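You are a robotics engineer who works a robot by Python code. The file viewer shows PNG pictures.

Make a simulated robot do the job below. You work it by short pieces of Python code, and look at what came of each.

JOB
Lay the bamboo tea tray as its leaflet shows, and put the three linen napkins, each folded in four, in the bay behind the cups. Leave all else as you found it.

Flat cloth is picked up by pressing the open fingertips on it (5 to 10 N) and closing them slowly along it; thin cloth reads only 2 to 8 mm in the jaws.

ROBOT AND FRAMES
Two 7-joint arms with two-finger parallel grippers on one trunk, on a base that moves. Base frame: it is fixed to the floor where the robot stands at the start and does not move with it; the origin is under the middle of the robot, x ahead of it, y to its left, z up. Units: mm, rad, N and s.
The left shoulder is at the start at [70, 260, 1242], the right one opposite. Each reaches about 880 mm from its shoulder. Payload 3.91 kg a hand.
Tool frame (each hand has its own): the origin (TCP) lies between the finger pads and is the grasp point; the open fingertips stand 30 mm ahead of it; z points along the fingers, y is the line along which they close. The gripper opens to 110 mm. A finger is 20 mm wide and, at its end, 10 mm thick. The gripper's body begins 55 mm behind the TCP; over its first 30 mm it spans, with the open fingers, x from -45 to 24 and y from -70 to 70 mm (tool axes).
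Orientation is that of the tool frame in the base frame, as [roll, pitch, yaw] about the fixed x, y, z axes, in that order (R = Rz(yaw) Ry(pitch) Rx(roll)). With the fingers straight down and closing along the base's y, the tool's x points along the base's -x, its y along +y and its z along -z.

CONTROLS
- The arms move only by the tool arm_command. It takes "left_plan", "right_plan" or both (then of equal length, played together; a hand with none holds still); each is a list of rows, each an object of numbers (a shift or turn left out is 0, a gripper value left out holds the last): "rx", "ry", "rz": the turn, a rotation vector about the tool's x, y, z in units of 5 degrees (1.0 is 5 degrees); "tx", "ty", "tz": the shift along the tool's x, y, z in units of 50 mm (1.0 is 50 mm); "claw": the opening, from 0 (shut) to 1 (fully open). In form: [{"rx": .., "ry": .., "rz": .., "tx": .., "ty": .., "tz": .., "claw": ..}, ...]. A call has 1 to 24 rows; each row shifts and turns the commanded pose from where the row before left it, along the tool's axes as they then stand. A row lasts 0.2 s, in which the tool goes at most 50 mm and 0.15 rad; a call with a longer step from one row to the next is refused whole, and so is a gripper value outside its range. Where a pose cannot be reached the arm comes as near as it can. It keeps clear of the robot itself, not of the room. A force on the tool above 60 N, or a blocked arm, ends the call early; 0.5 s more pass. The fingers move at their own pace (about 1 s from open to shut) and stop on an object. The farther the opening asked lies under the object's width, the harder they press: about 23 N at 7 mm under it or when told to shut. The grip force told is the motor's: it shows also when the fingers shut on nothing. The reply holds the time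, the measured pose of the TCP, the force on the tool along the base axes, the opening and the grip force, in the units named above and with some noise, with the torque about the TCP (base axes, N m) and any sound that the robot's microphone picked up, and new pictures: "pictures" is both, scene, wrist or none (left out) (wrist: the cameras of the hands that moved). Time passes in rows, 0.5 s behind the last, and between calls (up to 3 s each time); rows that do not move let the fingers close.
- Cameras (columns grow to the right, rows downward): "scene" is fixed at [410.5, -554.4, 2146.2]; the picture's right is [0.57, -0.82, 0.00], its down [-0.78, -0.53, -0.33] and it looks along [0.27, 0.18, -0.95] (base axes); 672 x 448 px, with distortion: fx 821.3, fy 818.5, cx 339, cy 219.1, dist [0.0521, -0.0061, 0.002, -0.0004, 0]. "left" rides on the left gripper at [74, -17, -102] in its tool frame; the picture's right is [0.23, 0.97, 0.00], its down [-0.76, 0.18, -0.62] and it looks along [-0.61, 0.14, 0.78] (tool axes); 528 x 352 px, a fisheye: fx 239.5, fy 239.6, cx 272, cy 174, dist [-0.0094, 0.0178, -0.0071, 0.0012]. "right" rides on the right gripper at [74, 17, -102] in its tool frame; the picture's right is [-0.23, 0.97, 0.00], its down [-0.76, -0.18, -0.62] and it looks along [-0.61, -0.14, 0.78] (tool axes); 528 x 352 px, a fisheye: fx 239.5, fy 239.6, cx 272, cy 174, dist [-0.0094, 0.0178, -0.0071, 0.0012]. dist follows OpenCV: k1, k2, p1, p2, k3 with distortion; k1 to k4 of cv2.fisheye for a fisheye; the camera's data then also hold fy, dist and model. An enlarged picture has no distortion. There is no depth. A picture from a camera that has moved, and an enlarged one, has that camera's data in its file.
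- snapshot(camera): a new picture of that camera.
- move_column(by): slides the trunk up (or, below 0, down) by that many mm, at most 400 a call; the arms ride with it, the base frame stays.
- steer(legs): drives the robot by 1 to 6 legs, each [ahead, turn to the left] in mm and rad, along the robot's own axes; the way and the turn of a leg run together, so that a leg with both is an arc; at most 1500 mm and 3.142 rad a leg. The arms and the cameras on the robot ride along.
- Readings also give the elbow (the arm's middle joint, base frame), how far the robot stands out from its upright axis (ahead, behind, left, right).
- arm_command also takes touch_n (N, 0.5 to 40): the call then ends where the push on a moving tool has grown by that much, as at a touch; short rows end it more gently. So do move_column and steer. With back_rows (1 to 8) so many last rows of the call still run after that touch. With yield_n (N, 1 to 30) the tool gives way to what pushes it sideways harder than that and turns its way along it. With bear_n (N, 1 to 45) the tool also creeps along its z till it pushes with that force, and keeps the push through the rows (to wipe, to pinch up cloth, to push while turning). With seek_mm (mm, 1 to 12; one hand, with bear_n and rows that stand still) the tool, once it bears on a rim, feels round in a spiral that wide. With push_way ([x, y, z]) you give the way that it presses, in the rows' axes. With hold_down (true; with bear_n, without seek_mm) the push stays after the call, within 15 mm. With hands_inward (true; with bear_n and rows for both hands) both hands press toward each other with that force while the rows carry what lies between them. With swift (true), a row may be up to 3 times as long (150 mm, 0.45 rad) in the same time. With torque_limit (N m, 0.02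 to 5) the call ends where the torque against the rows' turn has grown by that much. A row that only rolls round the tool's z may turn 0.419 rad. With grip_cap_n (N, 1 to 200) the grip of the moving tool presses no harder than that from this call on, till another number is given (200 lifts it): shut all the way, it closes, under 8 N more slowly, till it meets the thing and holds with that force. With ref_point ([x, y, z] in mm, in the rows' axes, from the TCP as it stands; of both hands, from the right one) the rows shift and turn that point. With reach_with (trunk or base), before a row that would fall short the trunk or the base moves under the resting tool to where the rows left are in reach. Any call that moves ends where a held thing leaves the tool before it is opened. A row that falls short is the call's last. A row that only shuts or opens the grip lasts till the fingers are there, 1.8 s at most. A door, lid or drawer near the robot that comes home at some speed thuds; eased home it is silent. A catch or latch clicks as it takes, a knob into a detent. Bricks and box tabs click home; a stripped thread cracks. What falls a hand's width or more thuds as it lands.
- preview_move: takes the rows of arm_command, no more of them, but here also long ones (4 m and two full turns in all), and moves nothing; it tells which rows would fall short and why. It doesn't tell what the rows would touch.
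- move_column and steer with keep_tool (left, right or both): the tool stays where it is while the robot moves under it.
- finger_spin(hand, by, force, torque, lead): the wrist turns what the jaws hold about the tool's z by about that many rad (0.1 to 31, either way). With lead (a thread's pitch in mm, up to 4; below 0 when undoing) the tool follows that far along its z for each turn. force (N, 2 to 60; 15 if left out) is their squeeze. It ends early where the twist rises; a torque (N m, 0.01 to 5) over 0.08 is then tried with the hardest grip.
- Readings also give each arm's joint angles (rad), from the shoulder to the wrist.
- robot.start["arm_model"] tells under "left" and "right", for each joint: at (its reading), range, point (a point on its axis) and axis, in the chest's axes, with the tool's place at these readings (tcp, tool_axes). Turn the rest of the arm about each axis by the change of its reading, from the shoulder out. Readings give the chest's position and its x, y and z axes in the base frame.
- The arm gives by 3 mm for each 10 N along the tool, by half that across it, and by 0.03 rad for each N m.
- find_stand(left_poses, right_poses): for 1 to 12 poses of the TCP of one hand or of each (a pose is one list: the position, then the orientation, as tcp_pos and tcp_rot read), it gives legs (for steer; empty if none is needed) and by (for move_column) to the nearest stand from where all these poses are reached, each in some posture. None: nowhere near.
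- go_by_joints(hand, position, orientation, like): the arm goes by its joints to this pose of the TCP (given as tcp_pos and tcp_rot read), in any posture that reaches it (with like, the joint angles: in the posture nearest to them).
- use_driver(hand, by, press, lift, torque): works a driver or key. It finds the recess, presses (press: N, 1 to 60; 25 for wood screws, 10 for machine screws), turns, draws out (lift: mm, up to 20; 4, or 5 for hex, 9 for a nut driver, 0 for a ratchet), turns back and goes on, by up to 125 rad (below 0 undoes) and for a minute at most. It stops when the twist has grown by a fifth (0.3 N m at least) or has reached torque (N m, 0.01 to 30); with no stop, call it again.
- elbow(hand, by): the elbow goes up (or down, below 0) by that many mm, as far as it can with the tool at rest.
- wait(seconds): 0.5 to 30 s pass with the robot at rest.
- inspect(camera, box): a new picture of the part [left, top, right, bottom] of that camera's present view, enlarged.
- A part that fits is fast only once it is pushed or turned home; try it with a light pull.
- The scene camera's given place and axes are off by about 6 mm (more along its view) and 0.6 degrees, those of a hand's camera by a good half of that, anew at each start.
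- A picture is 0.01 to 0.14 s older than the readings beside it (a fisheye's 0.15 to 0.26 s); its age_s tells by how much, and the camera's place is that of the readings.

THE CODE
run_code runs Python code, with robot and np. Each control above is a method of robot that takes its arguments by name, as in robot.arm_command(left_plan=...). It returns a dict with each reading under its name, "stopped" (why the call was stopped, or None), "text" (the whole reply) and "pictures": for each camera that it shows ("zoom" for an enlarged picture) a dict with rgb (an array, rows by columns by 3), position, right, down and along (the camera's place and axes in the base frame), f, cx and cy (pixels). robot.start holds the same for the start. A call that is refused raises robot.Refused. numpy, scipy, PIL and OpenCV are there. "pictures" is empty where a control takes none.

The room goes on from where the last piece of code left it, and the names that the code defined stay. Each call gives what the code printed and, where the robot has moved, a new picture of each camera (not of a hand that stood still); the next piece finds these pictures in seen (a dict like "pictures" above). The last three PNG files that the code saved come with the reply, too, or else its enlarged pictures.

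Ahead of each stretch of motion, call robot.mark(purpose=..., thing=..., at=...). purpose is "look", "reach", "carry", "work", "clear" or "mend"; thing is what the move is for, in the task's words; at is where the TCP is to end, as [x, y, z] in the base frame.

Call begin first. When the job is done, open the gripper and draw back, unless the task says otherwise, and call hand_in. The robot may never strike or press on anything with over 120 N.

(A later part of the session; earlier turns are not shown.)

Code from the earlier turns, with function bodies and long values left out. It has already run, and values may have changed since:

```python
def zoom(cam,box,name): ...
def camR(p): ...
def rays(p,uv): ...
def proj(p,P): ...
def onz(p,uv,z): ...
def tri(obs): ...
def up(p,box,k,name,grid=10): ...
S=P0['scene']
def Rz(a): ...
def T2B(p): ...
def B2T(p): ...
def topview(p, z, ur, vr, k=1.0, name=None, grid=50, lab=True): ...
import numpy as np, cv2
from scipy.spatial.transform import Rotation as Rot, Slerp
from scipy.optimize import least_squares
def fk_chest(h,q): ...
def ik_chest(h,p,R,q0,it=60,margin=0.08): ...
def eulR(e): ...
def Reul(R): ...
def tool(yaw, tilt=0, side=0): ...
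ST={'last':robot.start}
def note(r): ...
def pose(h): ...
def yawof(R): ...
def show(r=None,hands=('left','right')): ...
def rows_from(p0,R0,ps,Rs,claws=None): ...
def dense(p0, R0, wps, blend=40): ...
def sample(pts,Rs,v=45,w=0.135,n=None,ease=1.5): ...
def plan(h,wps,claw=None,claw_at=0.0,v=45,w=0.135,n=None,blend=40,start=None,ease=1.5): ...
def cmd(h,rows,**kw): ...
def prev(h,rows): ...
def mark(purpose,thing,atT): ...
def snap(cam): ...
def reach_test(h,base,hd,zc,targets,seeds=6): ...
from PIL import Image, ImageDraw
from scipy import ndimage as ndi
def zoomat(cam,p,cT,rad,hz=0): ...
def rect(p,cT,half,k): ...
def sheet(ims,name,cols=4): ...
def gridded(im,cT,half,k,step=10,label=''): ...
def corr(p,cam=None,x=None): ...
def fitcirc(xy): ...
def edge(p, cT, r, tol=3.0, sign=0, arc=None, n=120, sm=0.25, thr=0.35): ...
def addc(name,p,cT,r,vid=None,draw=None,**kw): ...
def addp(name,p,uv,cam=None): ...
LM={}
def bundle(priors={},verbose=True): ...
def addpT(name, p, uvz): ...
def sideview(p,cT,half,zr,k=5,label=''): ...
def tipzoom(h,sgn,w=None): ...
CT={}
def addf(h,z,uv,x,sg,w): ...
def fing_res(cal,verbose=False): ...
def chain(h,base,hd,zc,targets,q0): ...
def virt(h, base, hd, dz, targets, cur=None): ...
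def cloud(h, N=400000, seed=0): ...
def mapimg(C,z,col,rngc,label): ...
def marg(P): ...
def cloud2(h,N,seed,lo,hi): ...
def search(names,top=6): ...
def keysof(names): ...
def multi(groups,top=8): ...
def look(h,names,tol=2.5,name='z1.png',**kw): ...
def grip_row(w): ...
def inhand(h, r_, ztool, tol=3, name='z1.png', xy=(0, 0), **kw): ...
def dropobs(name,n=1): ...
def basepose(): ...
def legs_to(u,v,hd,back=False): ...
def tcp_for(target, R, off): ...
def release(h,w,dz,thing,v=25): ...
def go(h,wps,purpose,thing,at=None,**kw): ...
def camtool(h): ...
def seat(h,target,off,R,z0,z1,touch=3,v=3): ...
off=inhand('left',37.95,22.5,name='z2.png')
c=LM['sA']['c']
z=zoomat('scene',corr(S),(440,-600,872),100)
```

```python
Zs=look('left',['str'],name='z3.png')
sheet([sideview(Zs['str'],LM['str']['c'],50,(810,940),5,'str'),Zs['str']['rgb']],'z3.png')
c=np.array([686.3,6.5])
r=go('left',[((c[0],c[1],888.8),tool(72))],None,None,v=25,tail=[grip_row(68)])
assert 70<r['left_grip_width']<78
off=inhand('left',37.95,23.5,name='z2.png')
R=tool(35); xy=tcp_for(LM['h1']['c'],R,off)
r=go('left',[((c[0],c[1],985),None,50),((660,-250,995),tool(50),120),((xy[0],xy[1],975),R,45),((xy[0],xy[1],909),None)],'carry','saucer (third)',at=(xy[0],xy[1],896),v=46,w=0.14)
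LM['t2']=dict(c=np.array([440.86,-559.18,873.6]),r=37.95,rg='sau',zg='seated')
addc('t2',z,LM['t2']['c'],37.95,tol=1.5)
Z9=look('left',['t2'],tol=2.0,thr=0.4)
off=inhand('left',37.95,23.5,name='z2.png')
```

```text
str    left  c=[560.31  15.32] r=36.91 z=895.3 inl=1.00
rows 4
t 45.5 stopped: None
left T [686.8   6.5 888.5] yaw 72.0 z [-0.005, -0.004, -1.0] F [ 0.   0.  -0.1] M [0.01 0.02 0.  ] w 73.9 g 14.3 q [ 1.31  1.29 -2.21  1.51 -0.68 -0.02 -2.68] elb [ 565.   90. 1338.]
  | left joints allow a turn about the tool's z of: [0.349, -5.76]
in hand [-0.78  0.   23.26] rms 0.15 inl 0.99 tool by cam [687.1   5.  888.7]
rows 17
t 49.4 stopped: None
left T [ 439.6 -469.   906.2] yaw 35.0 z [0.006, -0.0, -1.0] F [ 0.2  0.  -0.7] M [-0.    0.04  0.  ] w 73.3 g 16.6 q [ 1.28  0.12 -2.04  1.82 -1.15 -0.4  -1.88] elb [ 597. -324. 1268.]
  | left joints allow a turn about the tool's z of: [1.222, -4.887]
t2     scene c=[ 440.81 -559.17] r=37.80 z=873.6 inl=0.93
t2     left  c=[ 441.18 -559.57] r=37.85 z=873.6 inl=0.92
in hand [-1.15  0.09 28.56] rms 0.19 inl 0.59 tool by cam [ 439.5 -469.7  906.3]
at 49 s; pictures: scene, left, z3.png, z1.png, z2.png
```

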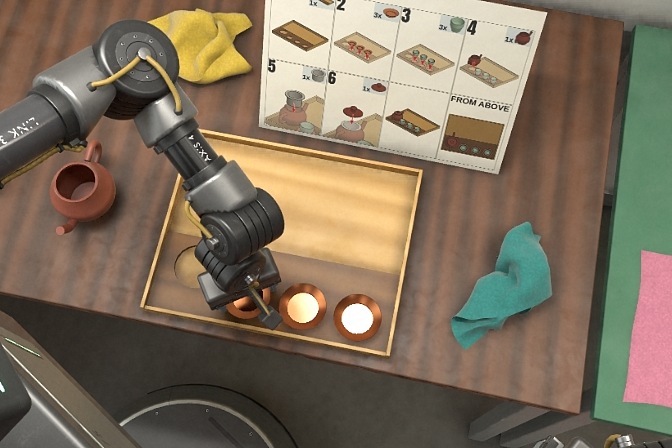

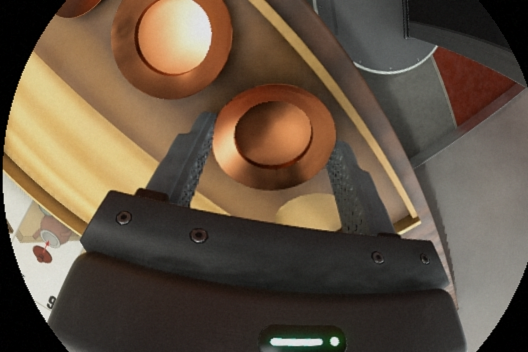

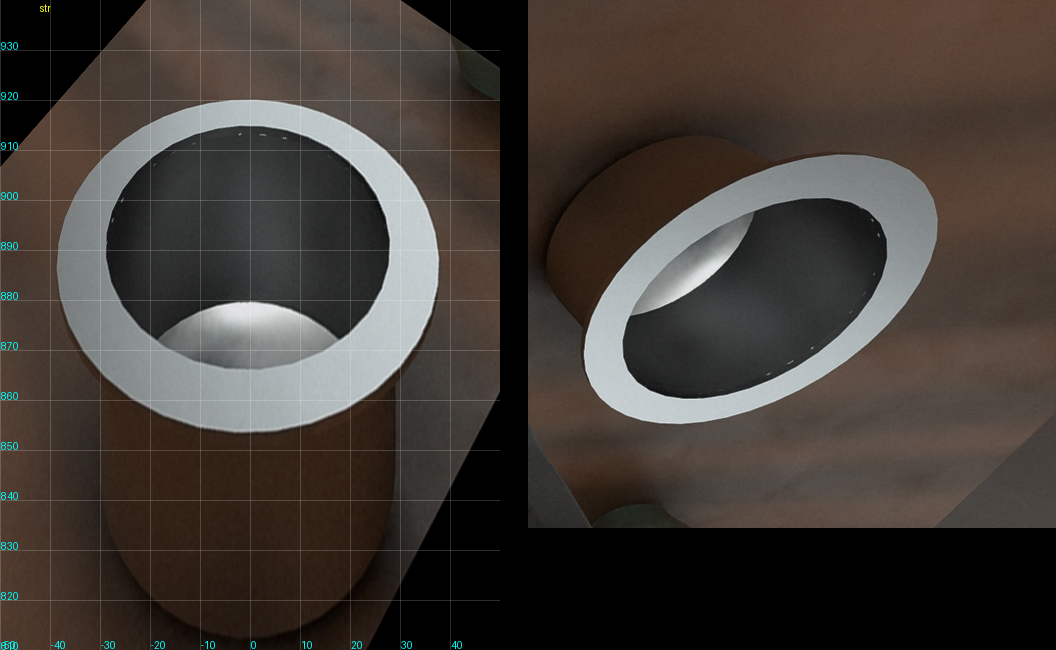

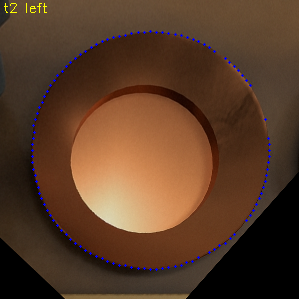

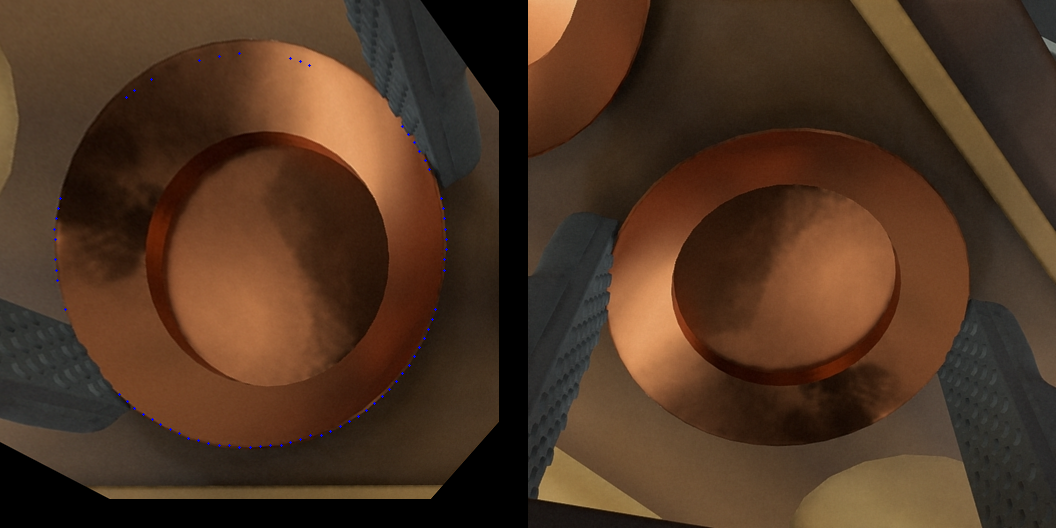

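```python
def ellipse_pts(img,cx,cy,a,b,tol=14,n=90):
    ang=np.linspace(0,2*np.pi,n,endpoint=False); out=[]; f=img.astype(np.float32)
    for t in ang:
        d=np.array([a*np.cos(t),b*np.sin(t)]); L=np.linalg.norm(d); rr=L+np.arange(-tol,tol,0.25); q=np.array([cx,cy])+np.outer(rr,d/L)
        s=cv2.remap(f,q[:,0:1].astype(np.float32),q[:,1:2].astype(np.float32),cv2.INTER_CUBIC)[:,0]
        ch=(s[:,0]-s[:,1])/(s.sum(1)+20)
        g=-ndi.gaussian_filter1d(ch,4,order=1); out.append(q[g.argmax()])
    return np.array(out)
def fit3d(p,px,r_,c0):
    D=B2T(rays(p,px)); C=B2T(p['position'])
    def f(x):
        n=np.array([x[3],x[4],1.]); n/=np.linalg.norm(n); X=C+D*(((x[:3]-C)@n)/(D@n))[:,None]
        return np.linalg.norm(X-x[:3],axis=1)-r_
    s=least_squares(f,np.r_[c0,0,0],loss='cauchy',f_scale=0.3); return s.x,np.median(np.abs(s.fun))
cam=snap('left'); cam['cam']='left'; zz=zoomat('left',corr(cam),(440.5,-469,880),50); zc=corr(zz)
q=proj(zc,T2B(np.array([[440.5+38*np.cos(t),-469+38*np.sin(t),879] for t in np.linspace(0,6.28,50)])))
cx,cy=(q.max(0)+q.min(0))/2; a,b=(q.max(0)-q.min(0))/2
px=ellipse_pts(zz['rgb'],cx,cy,a,b,22)
x,e=fit3d(zc,px,37.95,(440.5,-469,880)); print(x.round(3),e,np.degrees(np.hypot(*x[3:])))
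im=zz['rgb'].copy()
for p_ in px: cv2.circle(im,(int(p_[0]),int(p_[1])),1,(0,0,255),-1)
zr_=zoomat('right',corr(dict(snap('right'),cam='right')),(440.5,-469,880),60)
sheet([im,zr_['rgb']],'z1.png')
```

```text
[ 439.92 -469.61  881.31   -0.05    0.07] 0.09137558915881527 5.04569502153541
at 49 s; pictures: z1.png
```

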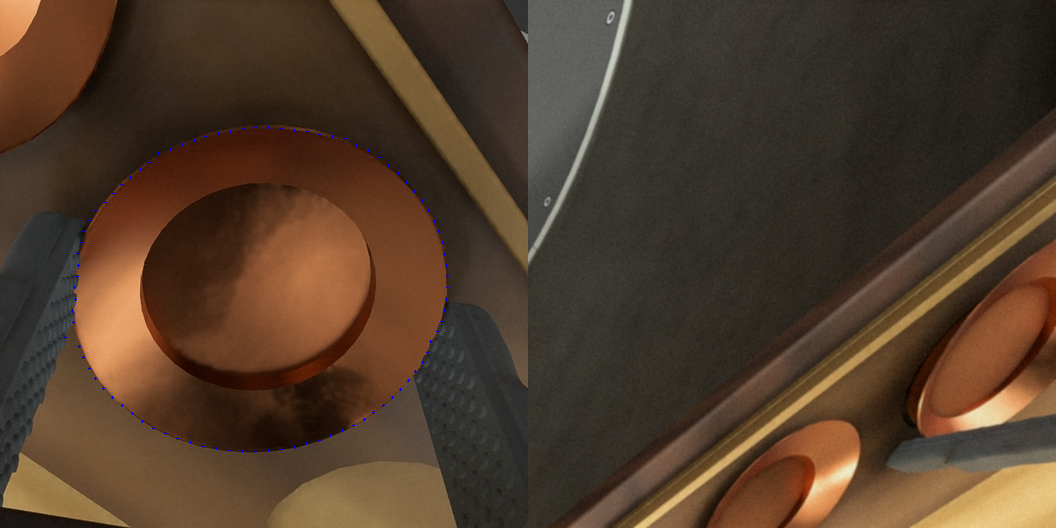

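```python
pm=B2T(pose('left')[0]); xy=pm[:2]+[1.0,1.4]
rows=plan('left',[((xy[0],xy[1],905),None),((xy[0],xy[1],895),None)],v=2.5,blend=1,ease=0)
r=cmd('left',rows,touch_n=4); show(r,['left'])
def held_tilt(h,c0,r_,tol=18):
    cam=snap(h); cam['cam']=h; zz=zoomat(h,corr(cam),c0,r_+12); zc=corr(zz)
    q=proj(zc,T2B(np.array([[c0[0]+r_*np.cos(t),c0[1]+r_*np.sin(t),c0[2]] for t in np.linspace(0,6.28,50)])))
    cx,cy=(q.max(0)+q.min(0))/2; a,b=(q.max(0)-q.min(0))/2
    px=ellipse_pts(zz['rgb'],cx,cy,a,b,tol); x,e=fit3d(zc,px,r_,c0); print(x.round(3),round(e,2),'tilt %.1f'%np.degrees(np.hypot(*x[3:])))
    im=zz['rgb'].copy()
    for p_ in px: cv2.circle(im,(int(p_[0]),int(p_[1])),1,(0,0,255),-1)
    Image.fromarray(im).save('z1.png'); return x
x=held_tilt('left',(441,-468.5,874),37.95)
```

```text
t 50.9 stopped: stopped in row 5 (left hand): the force on the tool changed by as much as was asked; the commanded pose now lies on the row's line, as far along as the tool got
left T [ 441.5 -468.3  900.7] yaw 35.0 z [0.005, 0.002, -1.0] F [0.  0.1 0.4] M [0.01 0.08 0.  ] w 73.3 g 17.1 q [ 1.27  0.12 -2.04  1.8  -1.14 -0.4  -1.9 ] elb [ 596. -321. 1264.]
  | left joints allow a turn about the tool's z of: [1.222, -4.887]
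  | stopped in row 5 (left hand): the force on the tool changed by as much as was asked; the commanded pose now lies on the row's line, as far along as the tool got
[ 441.92 -469.03  876.     -0.04    0.07] 0.08 tilt 4.9
at 51 s; pictures: scene, left, z1.png
```

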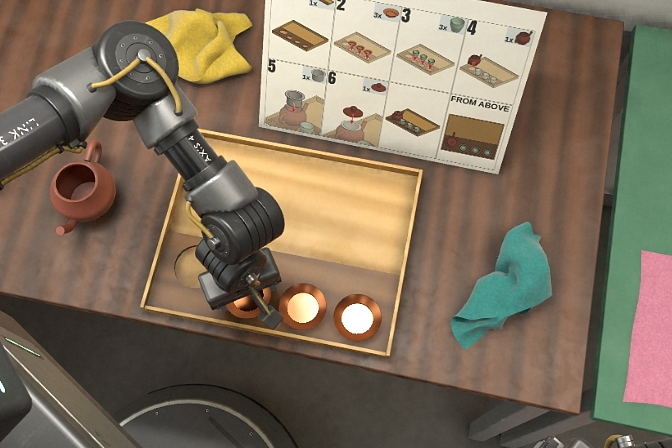

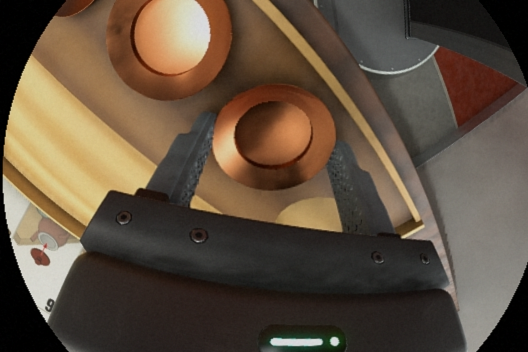

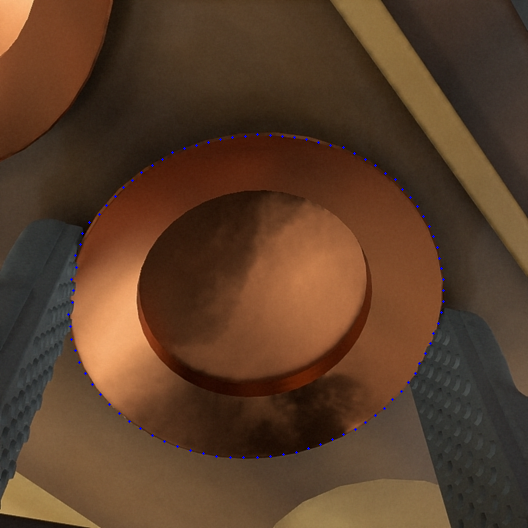

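```python
pm=B2T(pose('left')[0])
mark('clear','saucer (third)',pm+[0,0,35])
rows=plan('left',[(pm+[-0.8,0.9,-0.6],None)])+[grip_row(81)]+plan('left',[(pm+[0,0,35],None)],v=25,ease=0.8,start=(T2B(pm+[-0.8,0.9,-0.6]),pose('left')[1]))
r=cmd('left',rows); show(r,['left'])
x=held_tilt('left',(441,-468.5,873.6),37.95)
```

```text
t 52.3 stopped: None
left T [ 441.1 -467.5  935.8] yaw 35.0 z [0.007, -0.001, -1.0] F [ 0.3 -0.1 -0.1] M [ 0.01  0.04 -0.01] w 81.3 g 0.1 q [ 1.34  0.13 -2.01  1.9  -1.2  -0.37 -1.81] elb [ 604. -324. 1288.]
  | left joints allow a turn about the tool's z of: [1.222, -4.887]
[ 440.94 -468.31  880.02    0.01    0.01] 0.05 tilt 1.1
at 52 s; pictures: scene, left, z1.png
```

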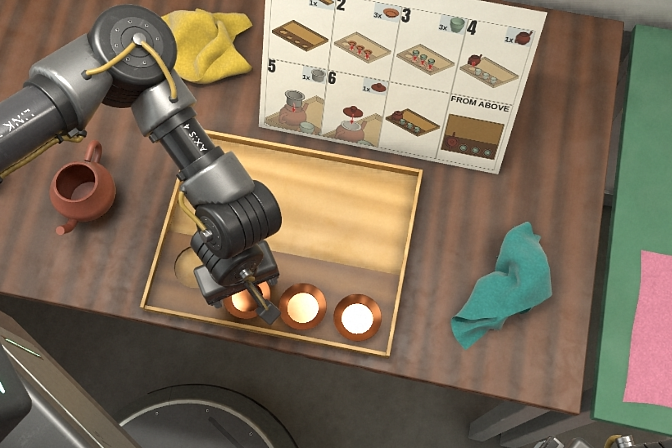

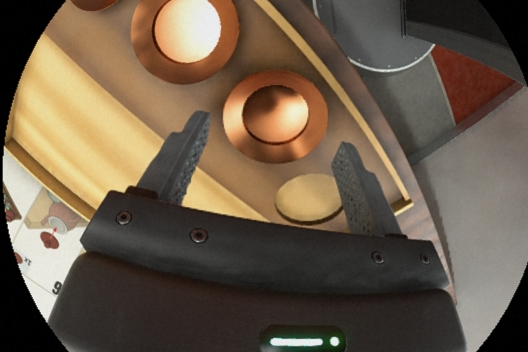

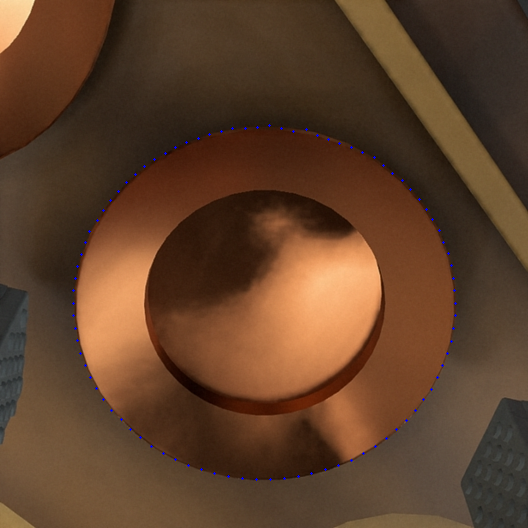

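```python
x2=held_tilt('left',(441,-559,873.6),37.95)
x1=held_tilt('left',(441,-468.5,876),37.95)
cam=dict(snap('left'),cam='left')
for c in ((441,-468.5,873.6),(441,-559,873.6)):
    zz=zoomat('left',corr(cam),c,52); print(edge(corr(zz),c,38.5,tol=4)[1:])
camr=dict(snap('right'),cam='right')
zr_=zoomat('right',corr(camr),(440.5,-510,875),100)
Image.fromarray(zr_['rgb']).save('z2.png')
z=zoomat('scene',corr(S),(440,-520,872),110); Image.fromarray(z['rgb']).save('z3.png')
```

```text
[ 442.21 -559.41  873.54   -0.14   -0.  ] 0.8 tilt 8.0
[ 440.97 -468.3   879.92    0.01    0.01] 0.06 tilt 1.2
(array([ 442.84, -466.01]), np.float64(39.10952480852672), np.float64(0.9666666666666667))
(array([ 443.24, -560.6 ]), np.float64(39.261722984472875), np.float64(0.9902912621359223))
at 52 s; pictures: z1.png, z2.png, z3.png
```

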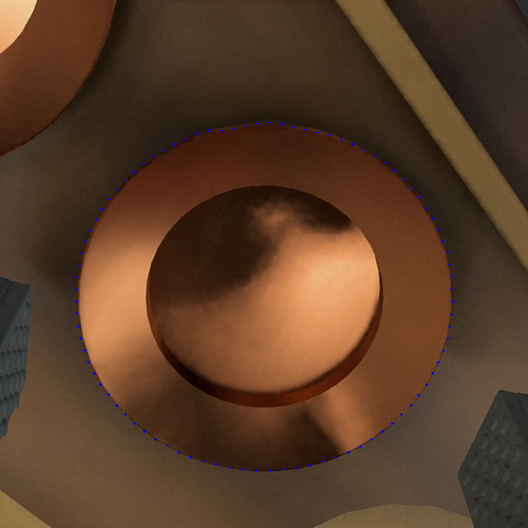

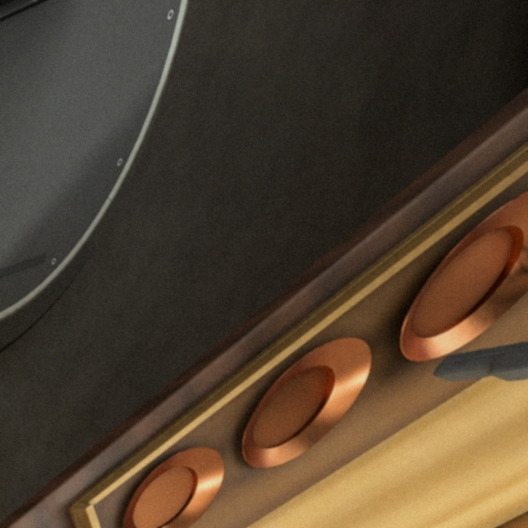

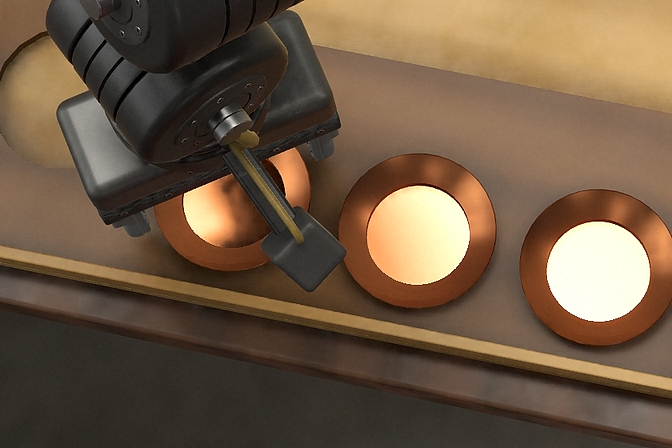

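```python
CMD={}
def plan(h,wps,claw=None,claw_at=0.0,v=45,w=0.135,n=None,blend=40,start=None,ease=1.5):
    p0,R0=start or pose(h)
    if start is None and h in CMD and Rot.from_matrix(CMD[h].T@R0).magnitude()<0.012: R0=Slerp([0,1],Rot.from_matrix([CMD[h],R0]))(0.25).as_matrix()
    pts,Rs,key=dense(p0,R0,[(T2B(x[0]),)+tuple(x[1:]) for x in wps],blend)
    ps,RR,idx=sample(pts,Rs,v,w,n,ease); ST['plannedR',h]=RR[-1]
    cl=[None]*len(ps)
    if claw is not None: cl[min(len(ps)-1,int(claw_at*len(ps)))]=claw
    return rows_from(p0,R0,ps,RR,cl)
def cmd(h,rows,**kw):
    r=None
    for i in range(0,len(rows),24):
        r=note(robot.arm_command(**{h+'_plan':rows[i:i+24]},**kw))
        if r['stopped']: break
    if ('plannedR',h) in ST: CMD[h]=ST['plannedR',h]
    return r
CMD['left']=tool(35)
c=LM['cA']['c']
r=go('left',[((470,-440,975),None,40),((720,-260,985),tool(40),100),((c[0],c[1],970),tool(45),30),((c[0],c[1],945),None)],'reach','cup (first)',at=(c[0],c[1],907),claw=78,claw_at=0.3,v=48,ease=2)
Z=look('left',['cA'])
z=zoomat('scene',corr(S),(440,-558,872),140); Image.fromarray(z['rgb']).save('z2.png')
for v_ in (-468.5,-558,-648): print(edge(corr(z),(440.5,v_,873.6),37.95,tol=2)[1:])
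```

```text
rows 13
t 55.4 stopped: None
left T [ 782.5 -131.7  946.8] yaw 44.7 z [-0.003, 0.003, -1.0] F [ 0.3 -0.   0. ] M [ 0.01  0.04 -0.01] w 78.3 g 0.0 q [ 1.46  0.98 -2.12  1.32 -0.94  0.09 -3.01] elb [ 630.  -14. 1348.]
  | left joints allow a turn about the tool's z of: [0.0, -6.283]
cA     left  c=[ 782.21 -131.86] r=29.19 z=896.9 inl=1.00
(array([ 440.68, -467.94]), np.float64(37.7896599087099), np.float64(0.8666666666666667))
(array([ 440.96, -559.02]), np.float64(37.76393871639824), np.float64(0.9166666666666666))
(array([ 440.65, -647.81]), np.float64(37.8412527853075), np.float64(0.925))
at 55 s; pictures: scene, left, z1.png, z2.png
```

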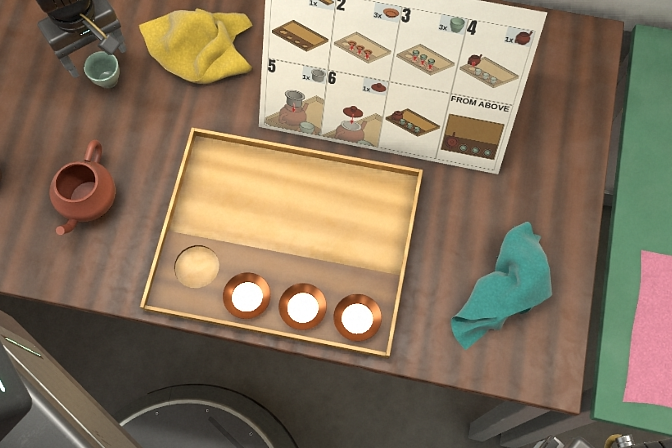

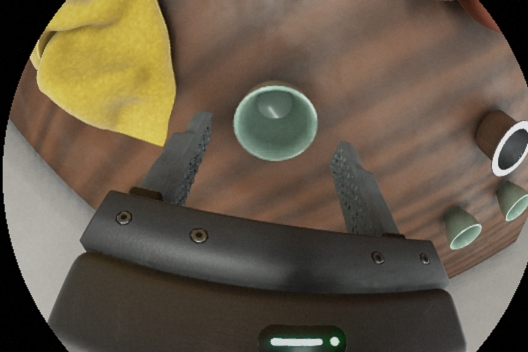

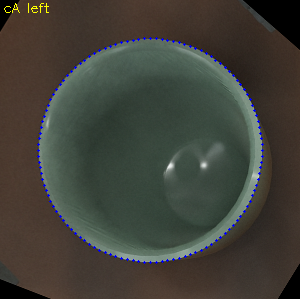

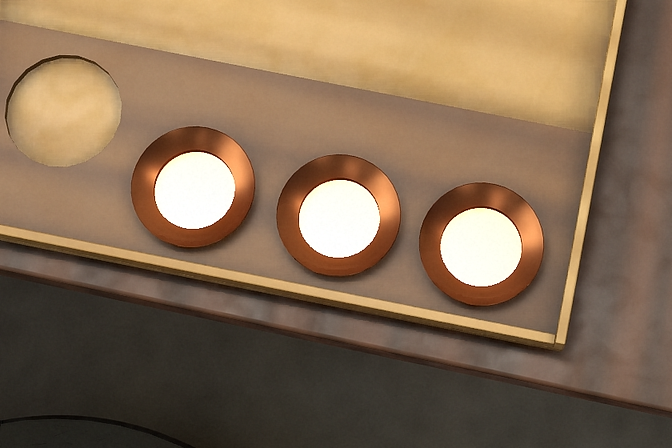

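```python
r=go('left',[((782.3,-131.6,907),tool(47))],None,None,v=25,tail=[grip_row(47)])
assert 52<r['left_grip_width']<62
off=inhand('left',29.1,10,name='z2.png')
c=np.array([782.3,-131.6]); R=tool(5); xy=tcp_for((440.7,-647.9),R,off)
r=go('left',[((c[0],c[1],975),None,45),((640,-400,985),tool(25),150),((xy[0],xy[1],980),R,35),((xy[0],xy[1],926),None)],'carry','cup (first)',at=(xy[0],xy[1],918),v=46,ease=2)
off=inhand('left',29.1,10,name='z2.png')
```

```text
rows 5
t 57.4 stopped: None
left T [ 782.9 -131.7  906.7] yaw 47.0 z [0.002, 0.002, -1.0] F [ 0.1 -0.2  0. ] M [0.01 0.02 0.  ] w 56.7 g 22.2 q [ 1.36  0.93 -2.11  1.23 -0.86  0.1  -2.99] elb [ 632.  -28. 1322.]
  | left joints allow a turn about the tool's z of: [0.175, -6.283]
in hand [-0.26 -0.08  9.57] rms 0.11 inl 0.84 tool by cam [ 782.9 -132.6  906.8]
rows 18
t 61.5 stopped: None
left T [ 441.  -649.1  923.8] yaw 5.0 z [-0.002, -0.002, -1.0] F [ 0.2  0.  -0.7] M [ 0.02  0.05 -0.01] w 56.7 g 21.7 q [ 1.35 -0.3  -2.05  1.11 -1.1  -0.01 -2.62] elb [ 503. -447. 1296.]
  | left joints allow a turn about the tool's z of: [0.524, -5.934]
in hand [-0.22 -0.09  9.58] rms 0.12 inl 0.85 tool by cam [ 440.8 -649.2  923.9]
at 62 s; pictures: scene, left, z2.png
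```

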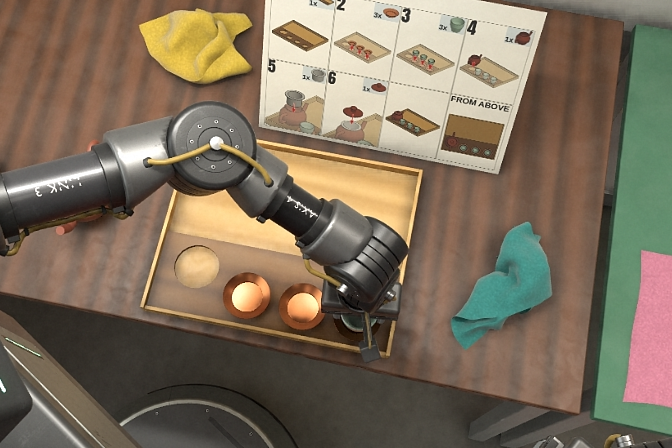

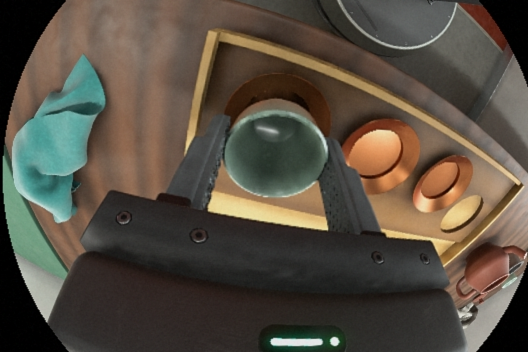

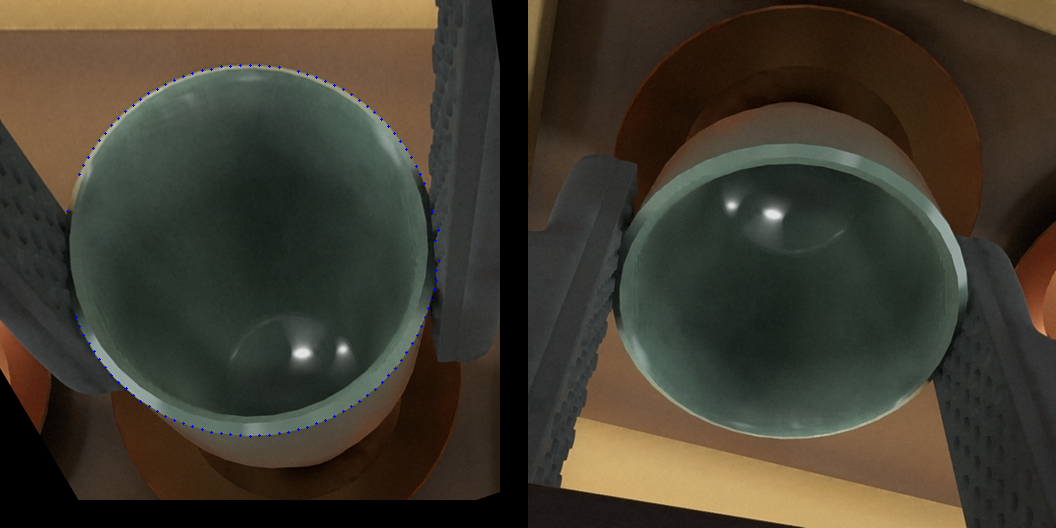

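```python
r=seat('left',(440.7,-647.9),off,None,921,912)
print(r['left_tcp_pos'])
assert r['stopped']
r=release('left',74,45,'cup (first)'); show(r,['left'])
bp,h0=basepose()
for hd in (-18,-15,-12):
    pm=B2T(pose('left')[0]); p1=bp+Rz(np.radians(hd-h0))@(pm-bp); y1=5+hd-h0
    seq=[(p1,tool(y1)),((650,-200,990),tool(45)),((627,152,960),tool(85)),((627,152,907),tool(85)),((627,152,995),tool(85)),((640,-200,1005),tool(50)),((441,-559,975),tool(20)),((441,-559,918),tool(20)),((441,-559,975),tool(20)),((620,-200,990),tool(55)),((516,162,960),tool(95)),((516,162,907),tool(95)),((516,162,995),tool(95)),((620,-200,1005),tool(55)),((441,-468,975),tool(20)),((441,-468,918),tool(20))]
    print(hd,p1,virt('left',bp[:2],hd,0,seq))
```

```text
held centre [ 441.1 -649.3  914.4] shift [-0.4  1.4]
t 62.9 stopped: stopped in row 4 (left hand): the force on the tool changed by as much as was asked; the commanded pose now lies on the row's line, as far along as the tool got
left T [ 440.7 -647.8  918.6] yaw 5.1 z [-0.002, -0.002, -1.0] F [ 0.1 -0.   0.1] M [0.03 0.05 0.  ] w 56.7 g 21.3 q [ 1.34 -0.3  -2.06  1.11 -1.1  -0.02 -2.63] elb [ 502. -447. 1292.]
  | left joints allow a turn about the tool's z of: [0.524, -5.934]
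  | stopped in row 4 (left hand): the force on the tool changed by as much as was asked; the commanded pose now lies on the row's line, as far along as the tool got
[661.7, -419.5, 918.6]
t 64.5 stopped: None
left T [ 440.8 -647.8  963.6] yaw 5.1 z [-0.002, -0.002, -1.0] F [ 0.1 -0.2 -0.2] M [ 0.01  0.03 -0.01] w 73.7 g 0.0 q [ 1.43 -0.27 -2.    1.22 -1.16 -0.   -2.56] elb [ 515. -445. 1324.]
  | left joints allow a turn about the tool's z of: [0.698, -5.76]
-18 [ 499.75 -561.61  963.6 ] every row is in reach
-15 [ 510.68 -539.66  963.6 ] every row is in reach
-12 [ 520.45 -517.17  963.6 ] left hand would fall short: row 8 (row 8: the arm would meet the robot's body; short by 15.0 mm and 0.0 rad; another posture of the arm reaches the last pose; with reach_with the robot looks for a place from which the rows are in reach)
at 64 s; pictures: scene, left
```

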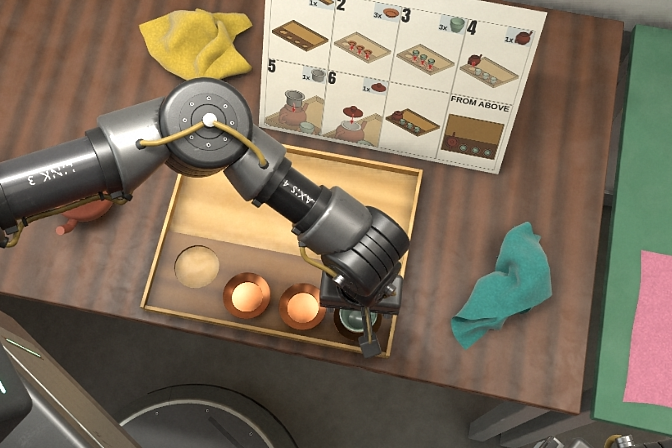

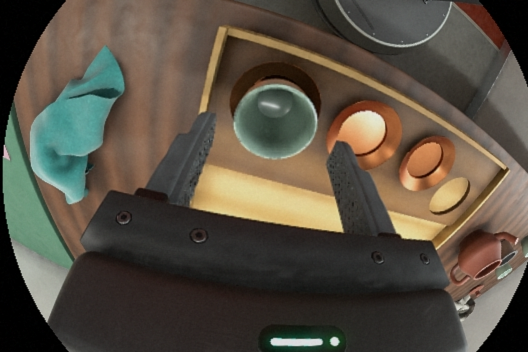

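```python
for hd in (-17,):
    pm=B2T(pose('left')[0]); p1=bp+Rz(np.radians(hd-h0))@(pm-bp); y1=5+hd-h0
    for yp in (25,35,45):
        seq=[(p1,tool(y1)),((441,-468,965),tool(20)),((556,-167,1000),tool(yp)),((556,-167,908),tool(yp)),((556,-167,1000),tool(yp)),((560,-270,1000),tool(yp+90)),((474,-376,1000),tool(yp+180)),((474,-376,915),tool(yp+180)),((474,-376,1000),tool(yp+180)),((560,16,1000),tool(yp+180)),((560,16,915),tool(yp+180)),((560,16,1020),tool(yp+180)),((474,-376,1020),tool(yp+180)),((474,-376,960),tool(yp+180))]
        print(yp,virt('left',bp[:2],hd,0,seq))
    for tl in (0,-15,-25,-35):
        seq=[(p1,tool(y1)),((560,-270,1000),tool(120)),((474,-376,1000),tool(210)),((650,-50,1010),tool(210,tl)),((780,253,950),tool(215,tl)),((785,257,895),tool(215,tl)),((780,253,950),tool(215,tl)),((650,-50,1010),tool(200,tl)),((474,-376,1020),tool(150,tl)),((474,-376,980),tool(150,tl))]
        print(tl,virt('left',bp[:2],hd,0,seq))
```

```text
25 every row is in reach
35 every row is in reach
45 every row is in reach
0 left hand would fall short: row 5, 6, 7 (row 5: joint 3 at its end (1 is at the shoulder); short by 31.0 mm and 0.0 rad; another posture of the arm reaches the last pose; with reach_with the robot looks for a place from which the rows are in reach)
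-15 every row is in reach
-25 every row is in reach
-35 every row is in reach
at 64 s; pictures: scene
```

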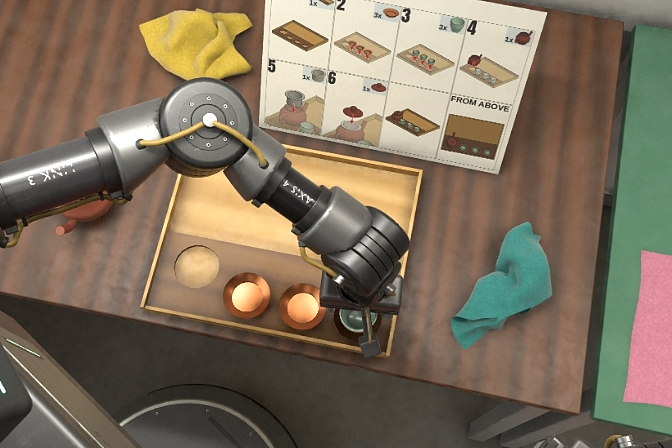

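```python
c=LM['cC']['c']; mark('reach','cup (second)',(c[0],c[1],907))
r=note(robot.steer(legs=[[0.,float(np.radians(-17-h0))]])); CMD.pop('left'); print(basepose())
r=go('left',[((670,-250,990),tool(42),150),((c[0]+10,c[1]-25,985),tool(85),40),((c[0],c[1],945),None)],None,None,claw=78,v=48,ease=2)
Z=look('left',['cC','cB'])
```

```text
(array([  87.03, -341.01, 1387.1 ]), np.float64(-17.10219941685961))
rows 18
t 70.2 stopped: None
left T [625.3 152.5 945.9] yaw 85.1 z [-0.001, 0.004, -1.0] F [ 0.3 -0.   0. ] M [ 0.01  0.05 -0.01] w 77.7 g 0.0 q [ 1.42  1.33 -2.09  1.46 -0.91  0.03 -2.78] elb [ 445.  197. 1355.]
  | left joints allow a turn about the tool's z of: [0.349, -5.76]
cC     left  c=[627.  152.9] r=29.21 z=896.9 inl=0.99
cB     left  c=[515.24 162.04] r=29.17 z=896.9 inl=1.00
at 70 s; pictures: scene, right, left, z1.png
```

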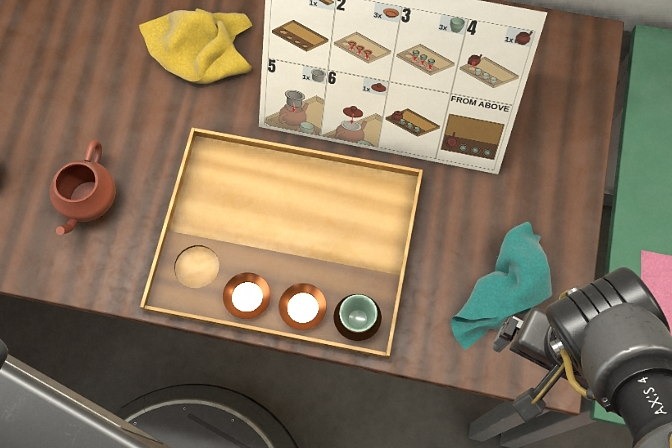

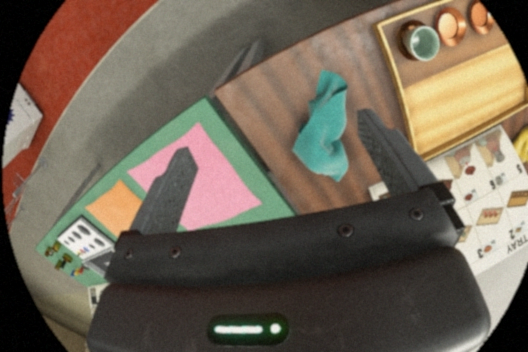

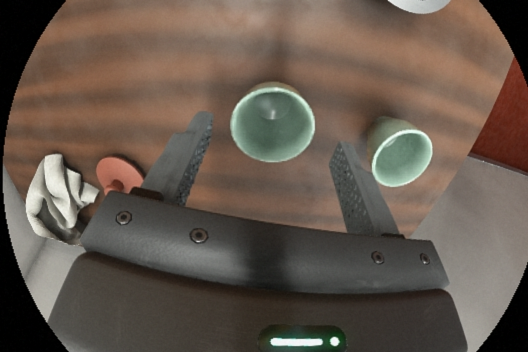

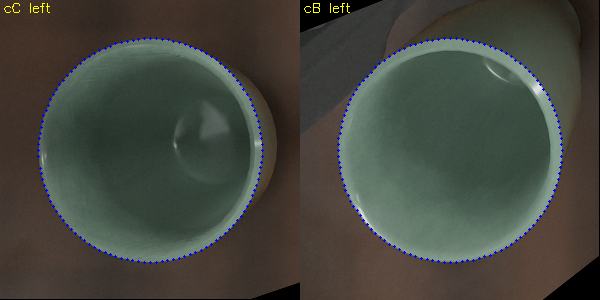

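```python
RR=dict(snap('right'),cam='right')
zt=zoom('right',[440,130,528,290],'z3.png')
c=np.array([627.0,153.4])
r=go('left',[((c[0],c[1],907),tool(85))],None,None,v=25,tail=[grip_row(47)])
assert 52<r['left_grip_width']<62
off=inhand('left',29.1,10,name='z2.png')
R=tool(35); xy=tcp_for((440.9,-559.0),R,off)
r=go('left',[((c[0],c[1],995),None,50),((690,-200,1000),tool(58),170),((xy[0],xy[1],985),R,40),((xy[0],xy[1],927),None)],'carry','cup (second)',at=(xy[0],xy[1],918),v=47,ease=2)
off=inhand('left',29.1,10,name='z2.png')
topview(corr(RR),851,(300,1100),(-2300,-950),1,'z1.png');
```

```text
rows 5
t 72.1 stopped: None
left T [627.7 152.9 906.7] yaw 85.1 z [-0.001, 0.002, -1.0] F [ 0.1 -0.2 -0.1] M [0.03 0.03 0.  ] w 55.8 g 20.5 q [ 1.35  1.25 -2.17  1.37 -0.77  0.07 -2.75] elb [ 463.  182. 1339.]
  | left joints allow a turn about the tool's z of: [0.349, -5.934]
in hand [-0.98 -0.17  9.57] rms 0.08 inl 0.82 tool by cam [628.3 151.5 906.9]
rows 22
t 77.0 stopped: None
left T [ 440.7 -559.4  926.7] yaw 35.2 z [0.001, -0.001, -1.0] F [ 0.3 -0.  -0.5] M [0.01 0.04 0.  ] w 55.6 g 20.8 q [ 1.33 -0.34 -2.02  1.27 -1.15 -0.12 -2.16] elb [ 505. -356. 1291.]
  | left joints allow a turn about the tool's z of: [0.873, -5.236]
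in hand [-2.65  1.24 13.22] rms 0.19 inl 0.66 tool by cam [ 440.5 -560.1  926.9]
at 77 s; pictures: scene, left, z3.png, z2.png, z1.png
```

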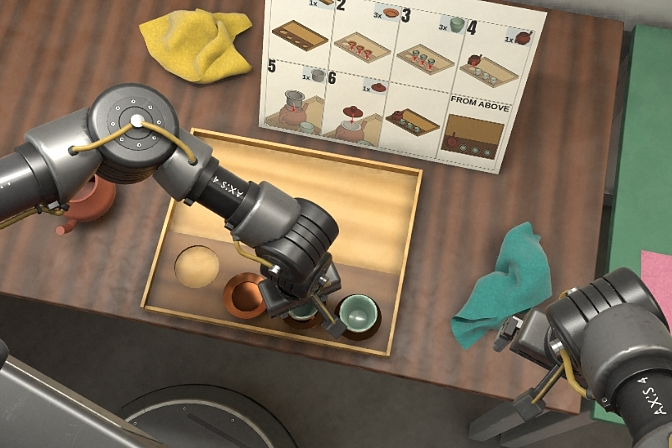

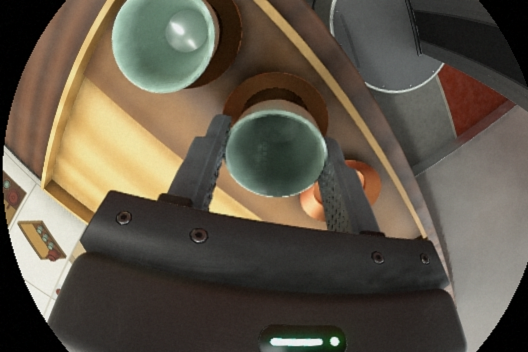

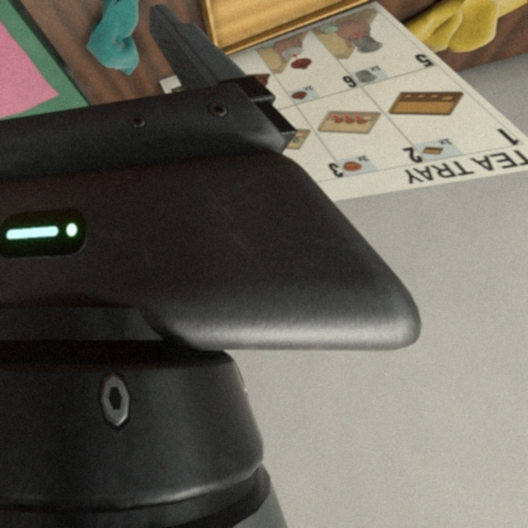

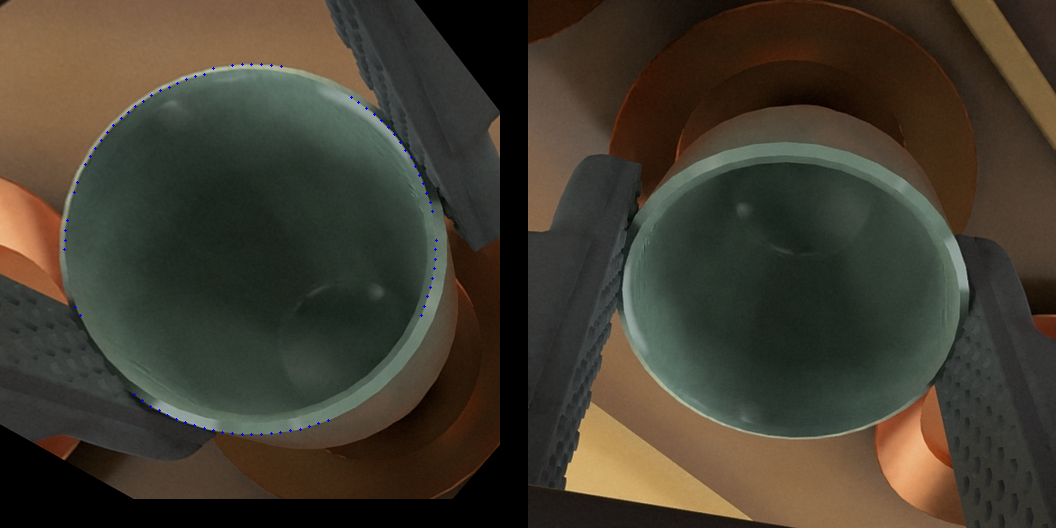

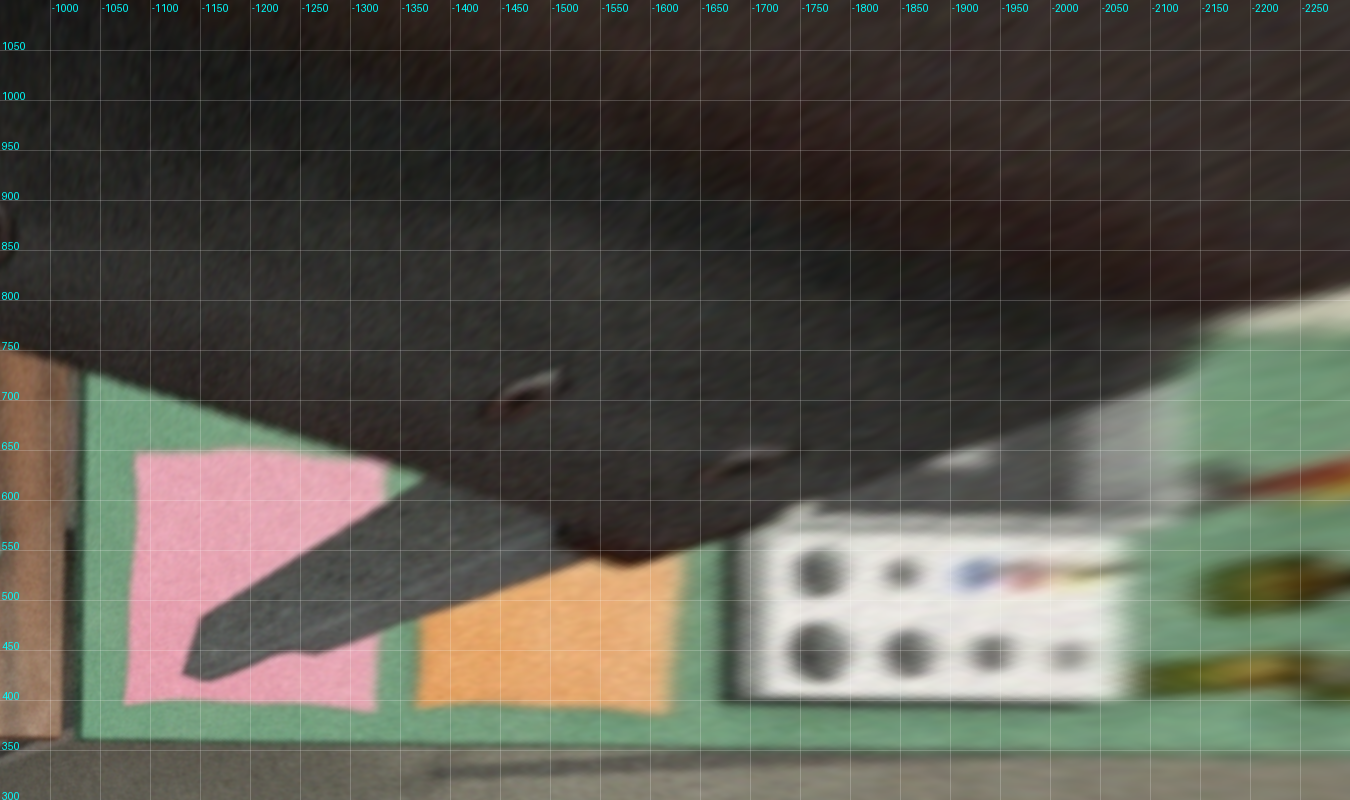

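```python
r=seat('left',(440.9,-559.0),np.array([-0.98,-0.17,9.6]),None,922,912)
assert r['stopped'] and 916<r['left_tcp_pos'][2]<921
r=release('left',73,42,'cup (second)')
c=LM['cB']['c']
r=go('left',[((480,-510,985),tool(38),40),((640,-200,995),tool(58),150),((c[0]+15,c[1]-25,985),tool(95),40),((c[0],c[1],945),None)],'reach','cup (third)',at=(c[0],c[1],907),claw=78,claw_at=0.3,v=48,ease=2)
Z=look('left',['cB'])
```

```text
held centre [ 441.5 -559.7  917.3] shift [-0.6  0.7]
t 78.3 stopped: stopped in row 4 (left hand): the force on the tool changed by as much as was asked; the commanded pose now lies on the row's line, as far along as the tool got
left T [ 440.1 -559.6  920.9] yaw 35.2 z [0.001, -0.001, -1.0] F [-0.1  0.   0.4] M [0.02 0.04 0.01] w 55.7 g 21.1 q [ 1.32 -0.34 -2.03  1.26 -1.14 -0.12 -2.17] elb [ 503. -357. 1287.]
  | left joints allow a turn about the tool's z of: [0.873, -5.411]
  | stopped in row 4 (left hand): the force on the tool changed by as much as was asked; the commanded pose now lies on the row's line, as far along as the tool got
rows 19
t 84.1 stopped: None
left T [516.2 162.2 945.3] yaw 95.0 z [-0.001, -0.002, -1.0] F [ 0.2 -0.3  0. ] M [0.05 0.02 0.  ] w 77.7 g 0.0 q [ 1.37  1.58 -2.1   1.79 -0.86 -0.14 -2.6 ] elb [ 360.  242. 1367.]
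  | left joints allow a turn about the tool's z of: [0.349, -5.585]
cB     left  c=[516.32 161.9 ] r=29.32 z=896.9 inl=0.99
at 84 s; pictures: scene, left, z1.png
```

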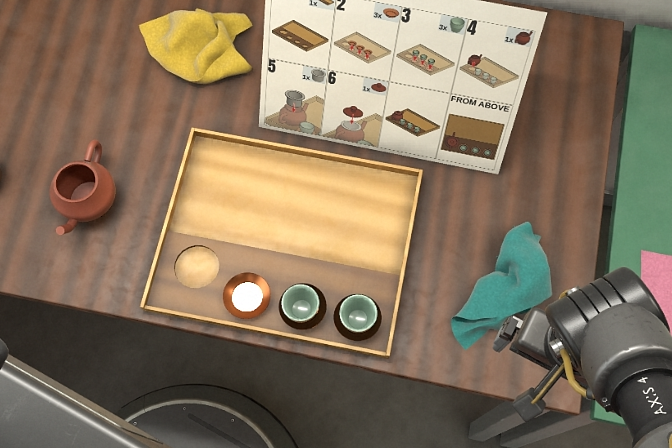

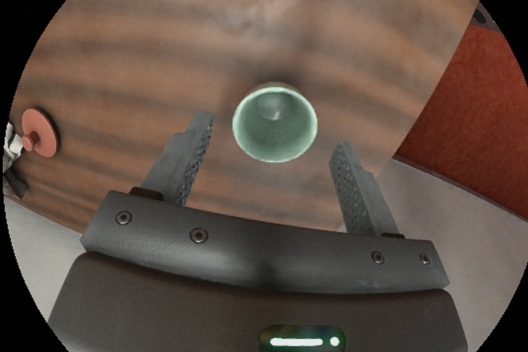

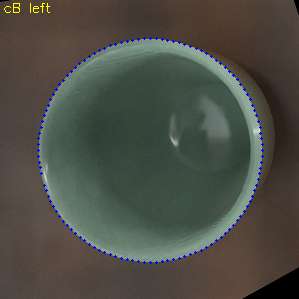

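```python
z=zoomat('scene',corr(S),(440,-600,900),100); Image.fromarray(z['rgb']).save('z3.png')
for v_ in (-559,-648): print(edge(corr(z),(440.7,v_,908.8),29.1,tol=2,sign=-1)[1:])
c=np.array([516.2,162.8])
r=go('left',[((c[0],c[1],907),tool(95))],None,None,v=25,tail=[grip_row(45)])
assert 52<r['left_grip_width']<62
off=inhand('left',29.1,10,name='z2.png',tol=1.5)
```

```text
(array([ 437.84, -557.71]), np.float64(29.042883934574046), np.float64(0.975))
(array([ 439.64, -648.7 ]), np.float64(29.045830439372317), np.float64(1.0))
rows 5
t 86.0 stopped: None
left T [516.5 162.7 906.6] yaw 95.0 z [-0.001, -0.002, -1.0] F [0.4 0.1 0. ] M [0.01 0.05 0.01] w 56.7 g 23.0 q [ 1.27  1.49 -2.15  1.71 -0.7  -0.13 -2.59] elb [ 385.  231. 1355.]
  | left joints allow a turn about the tool's z of: [0.349, -5.585]
in hand [-0.26 -0.2   9.48] rms 0.08 inl 0.84 tool by cam [517.2 161.1 906.8]
at 86 s; pictures: scene, left, z3.png, z2.png
```

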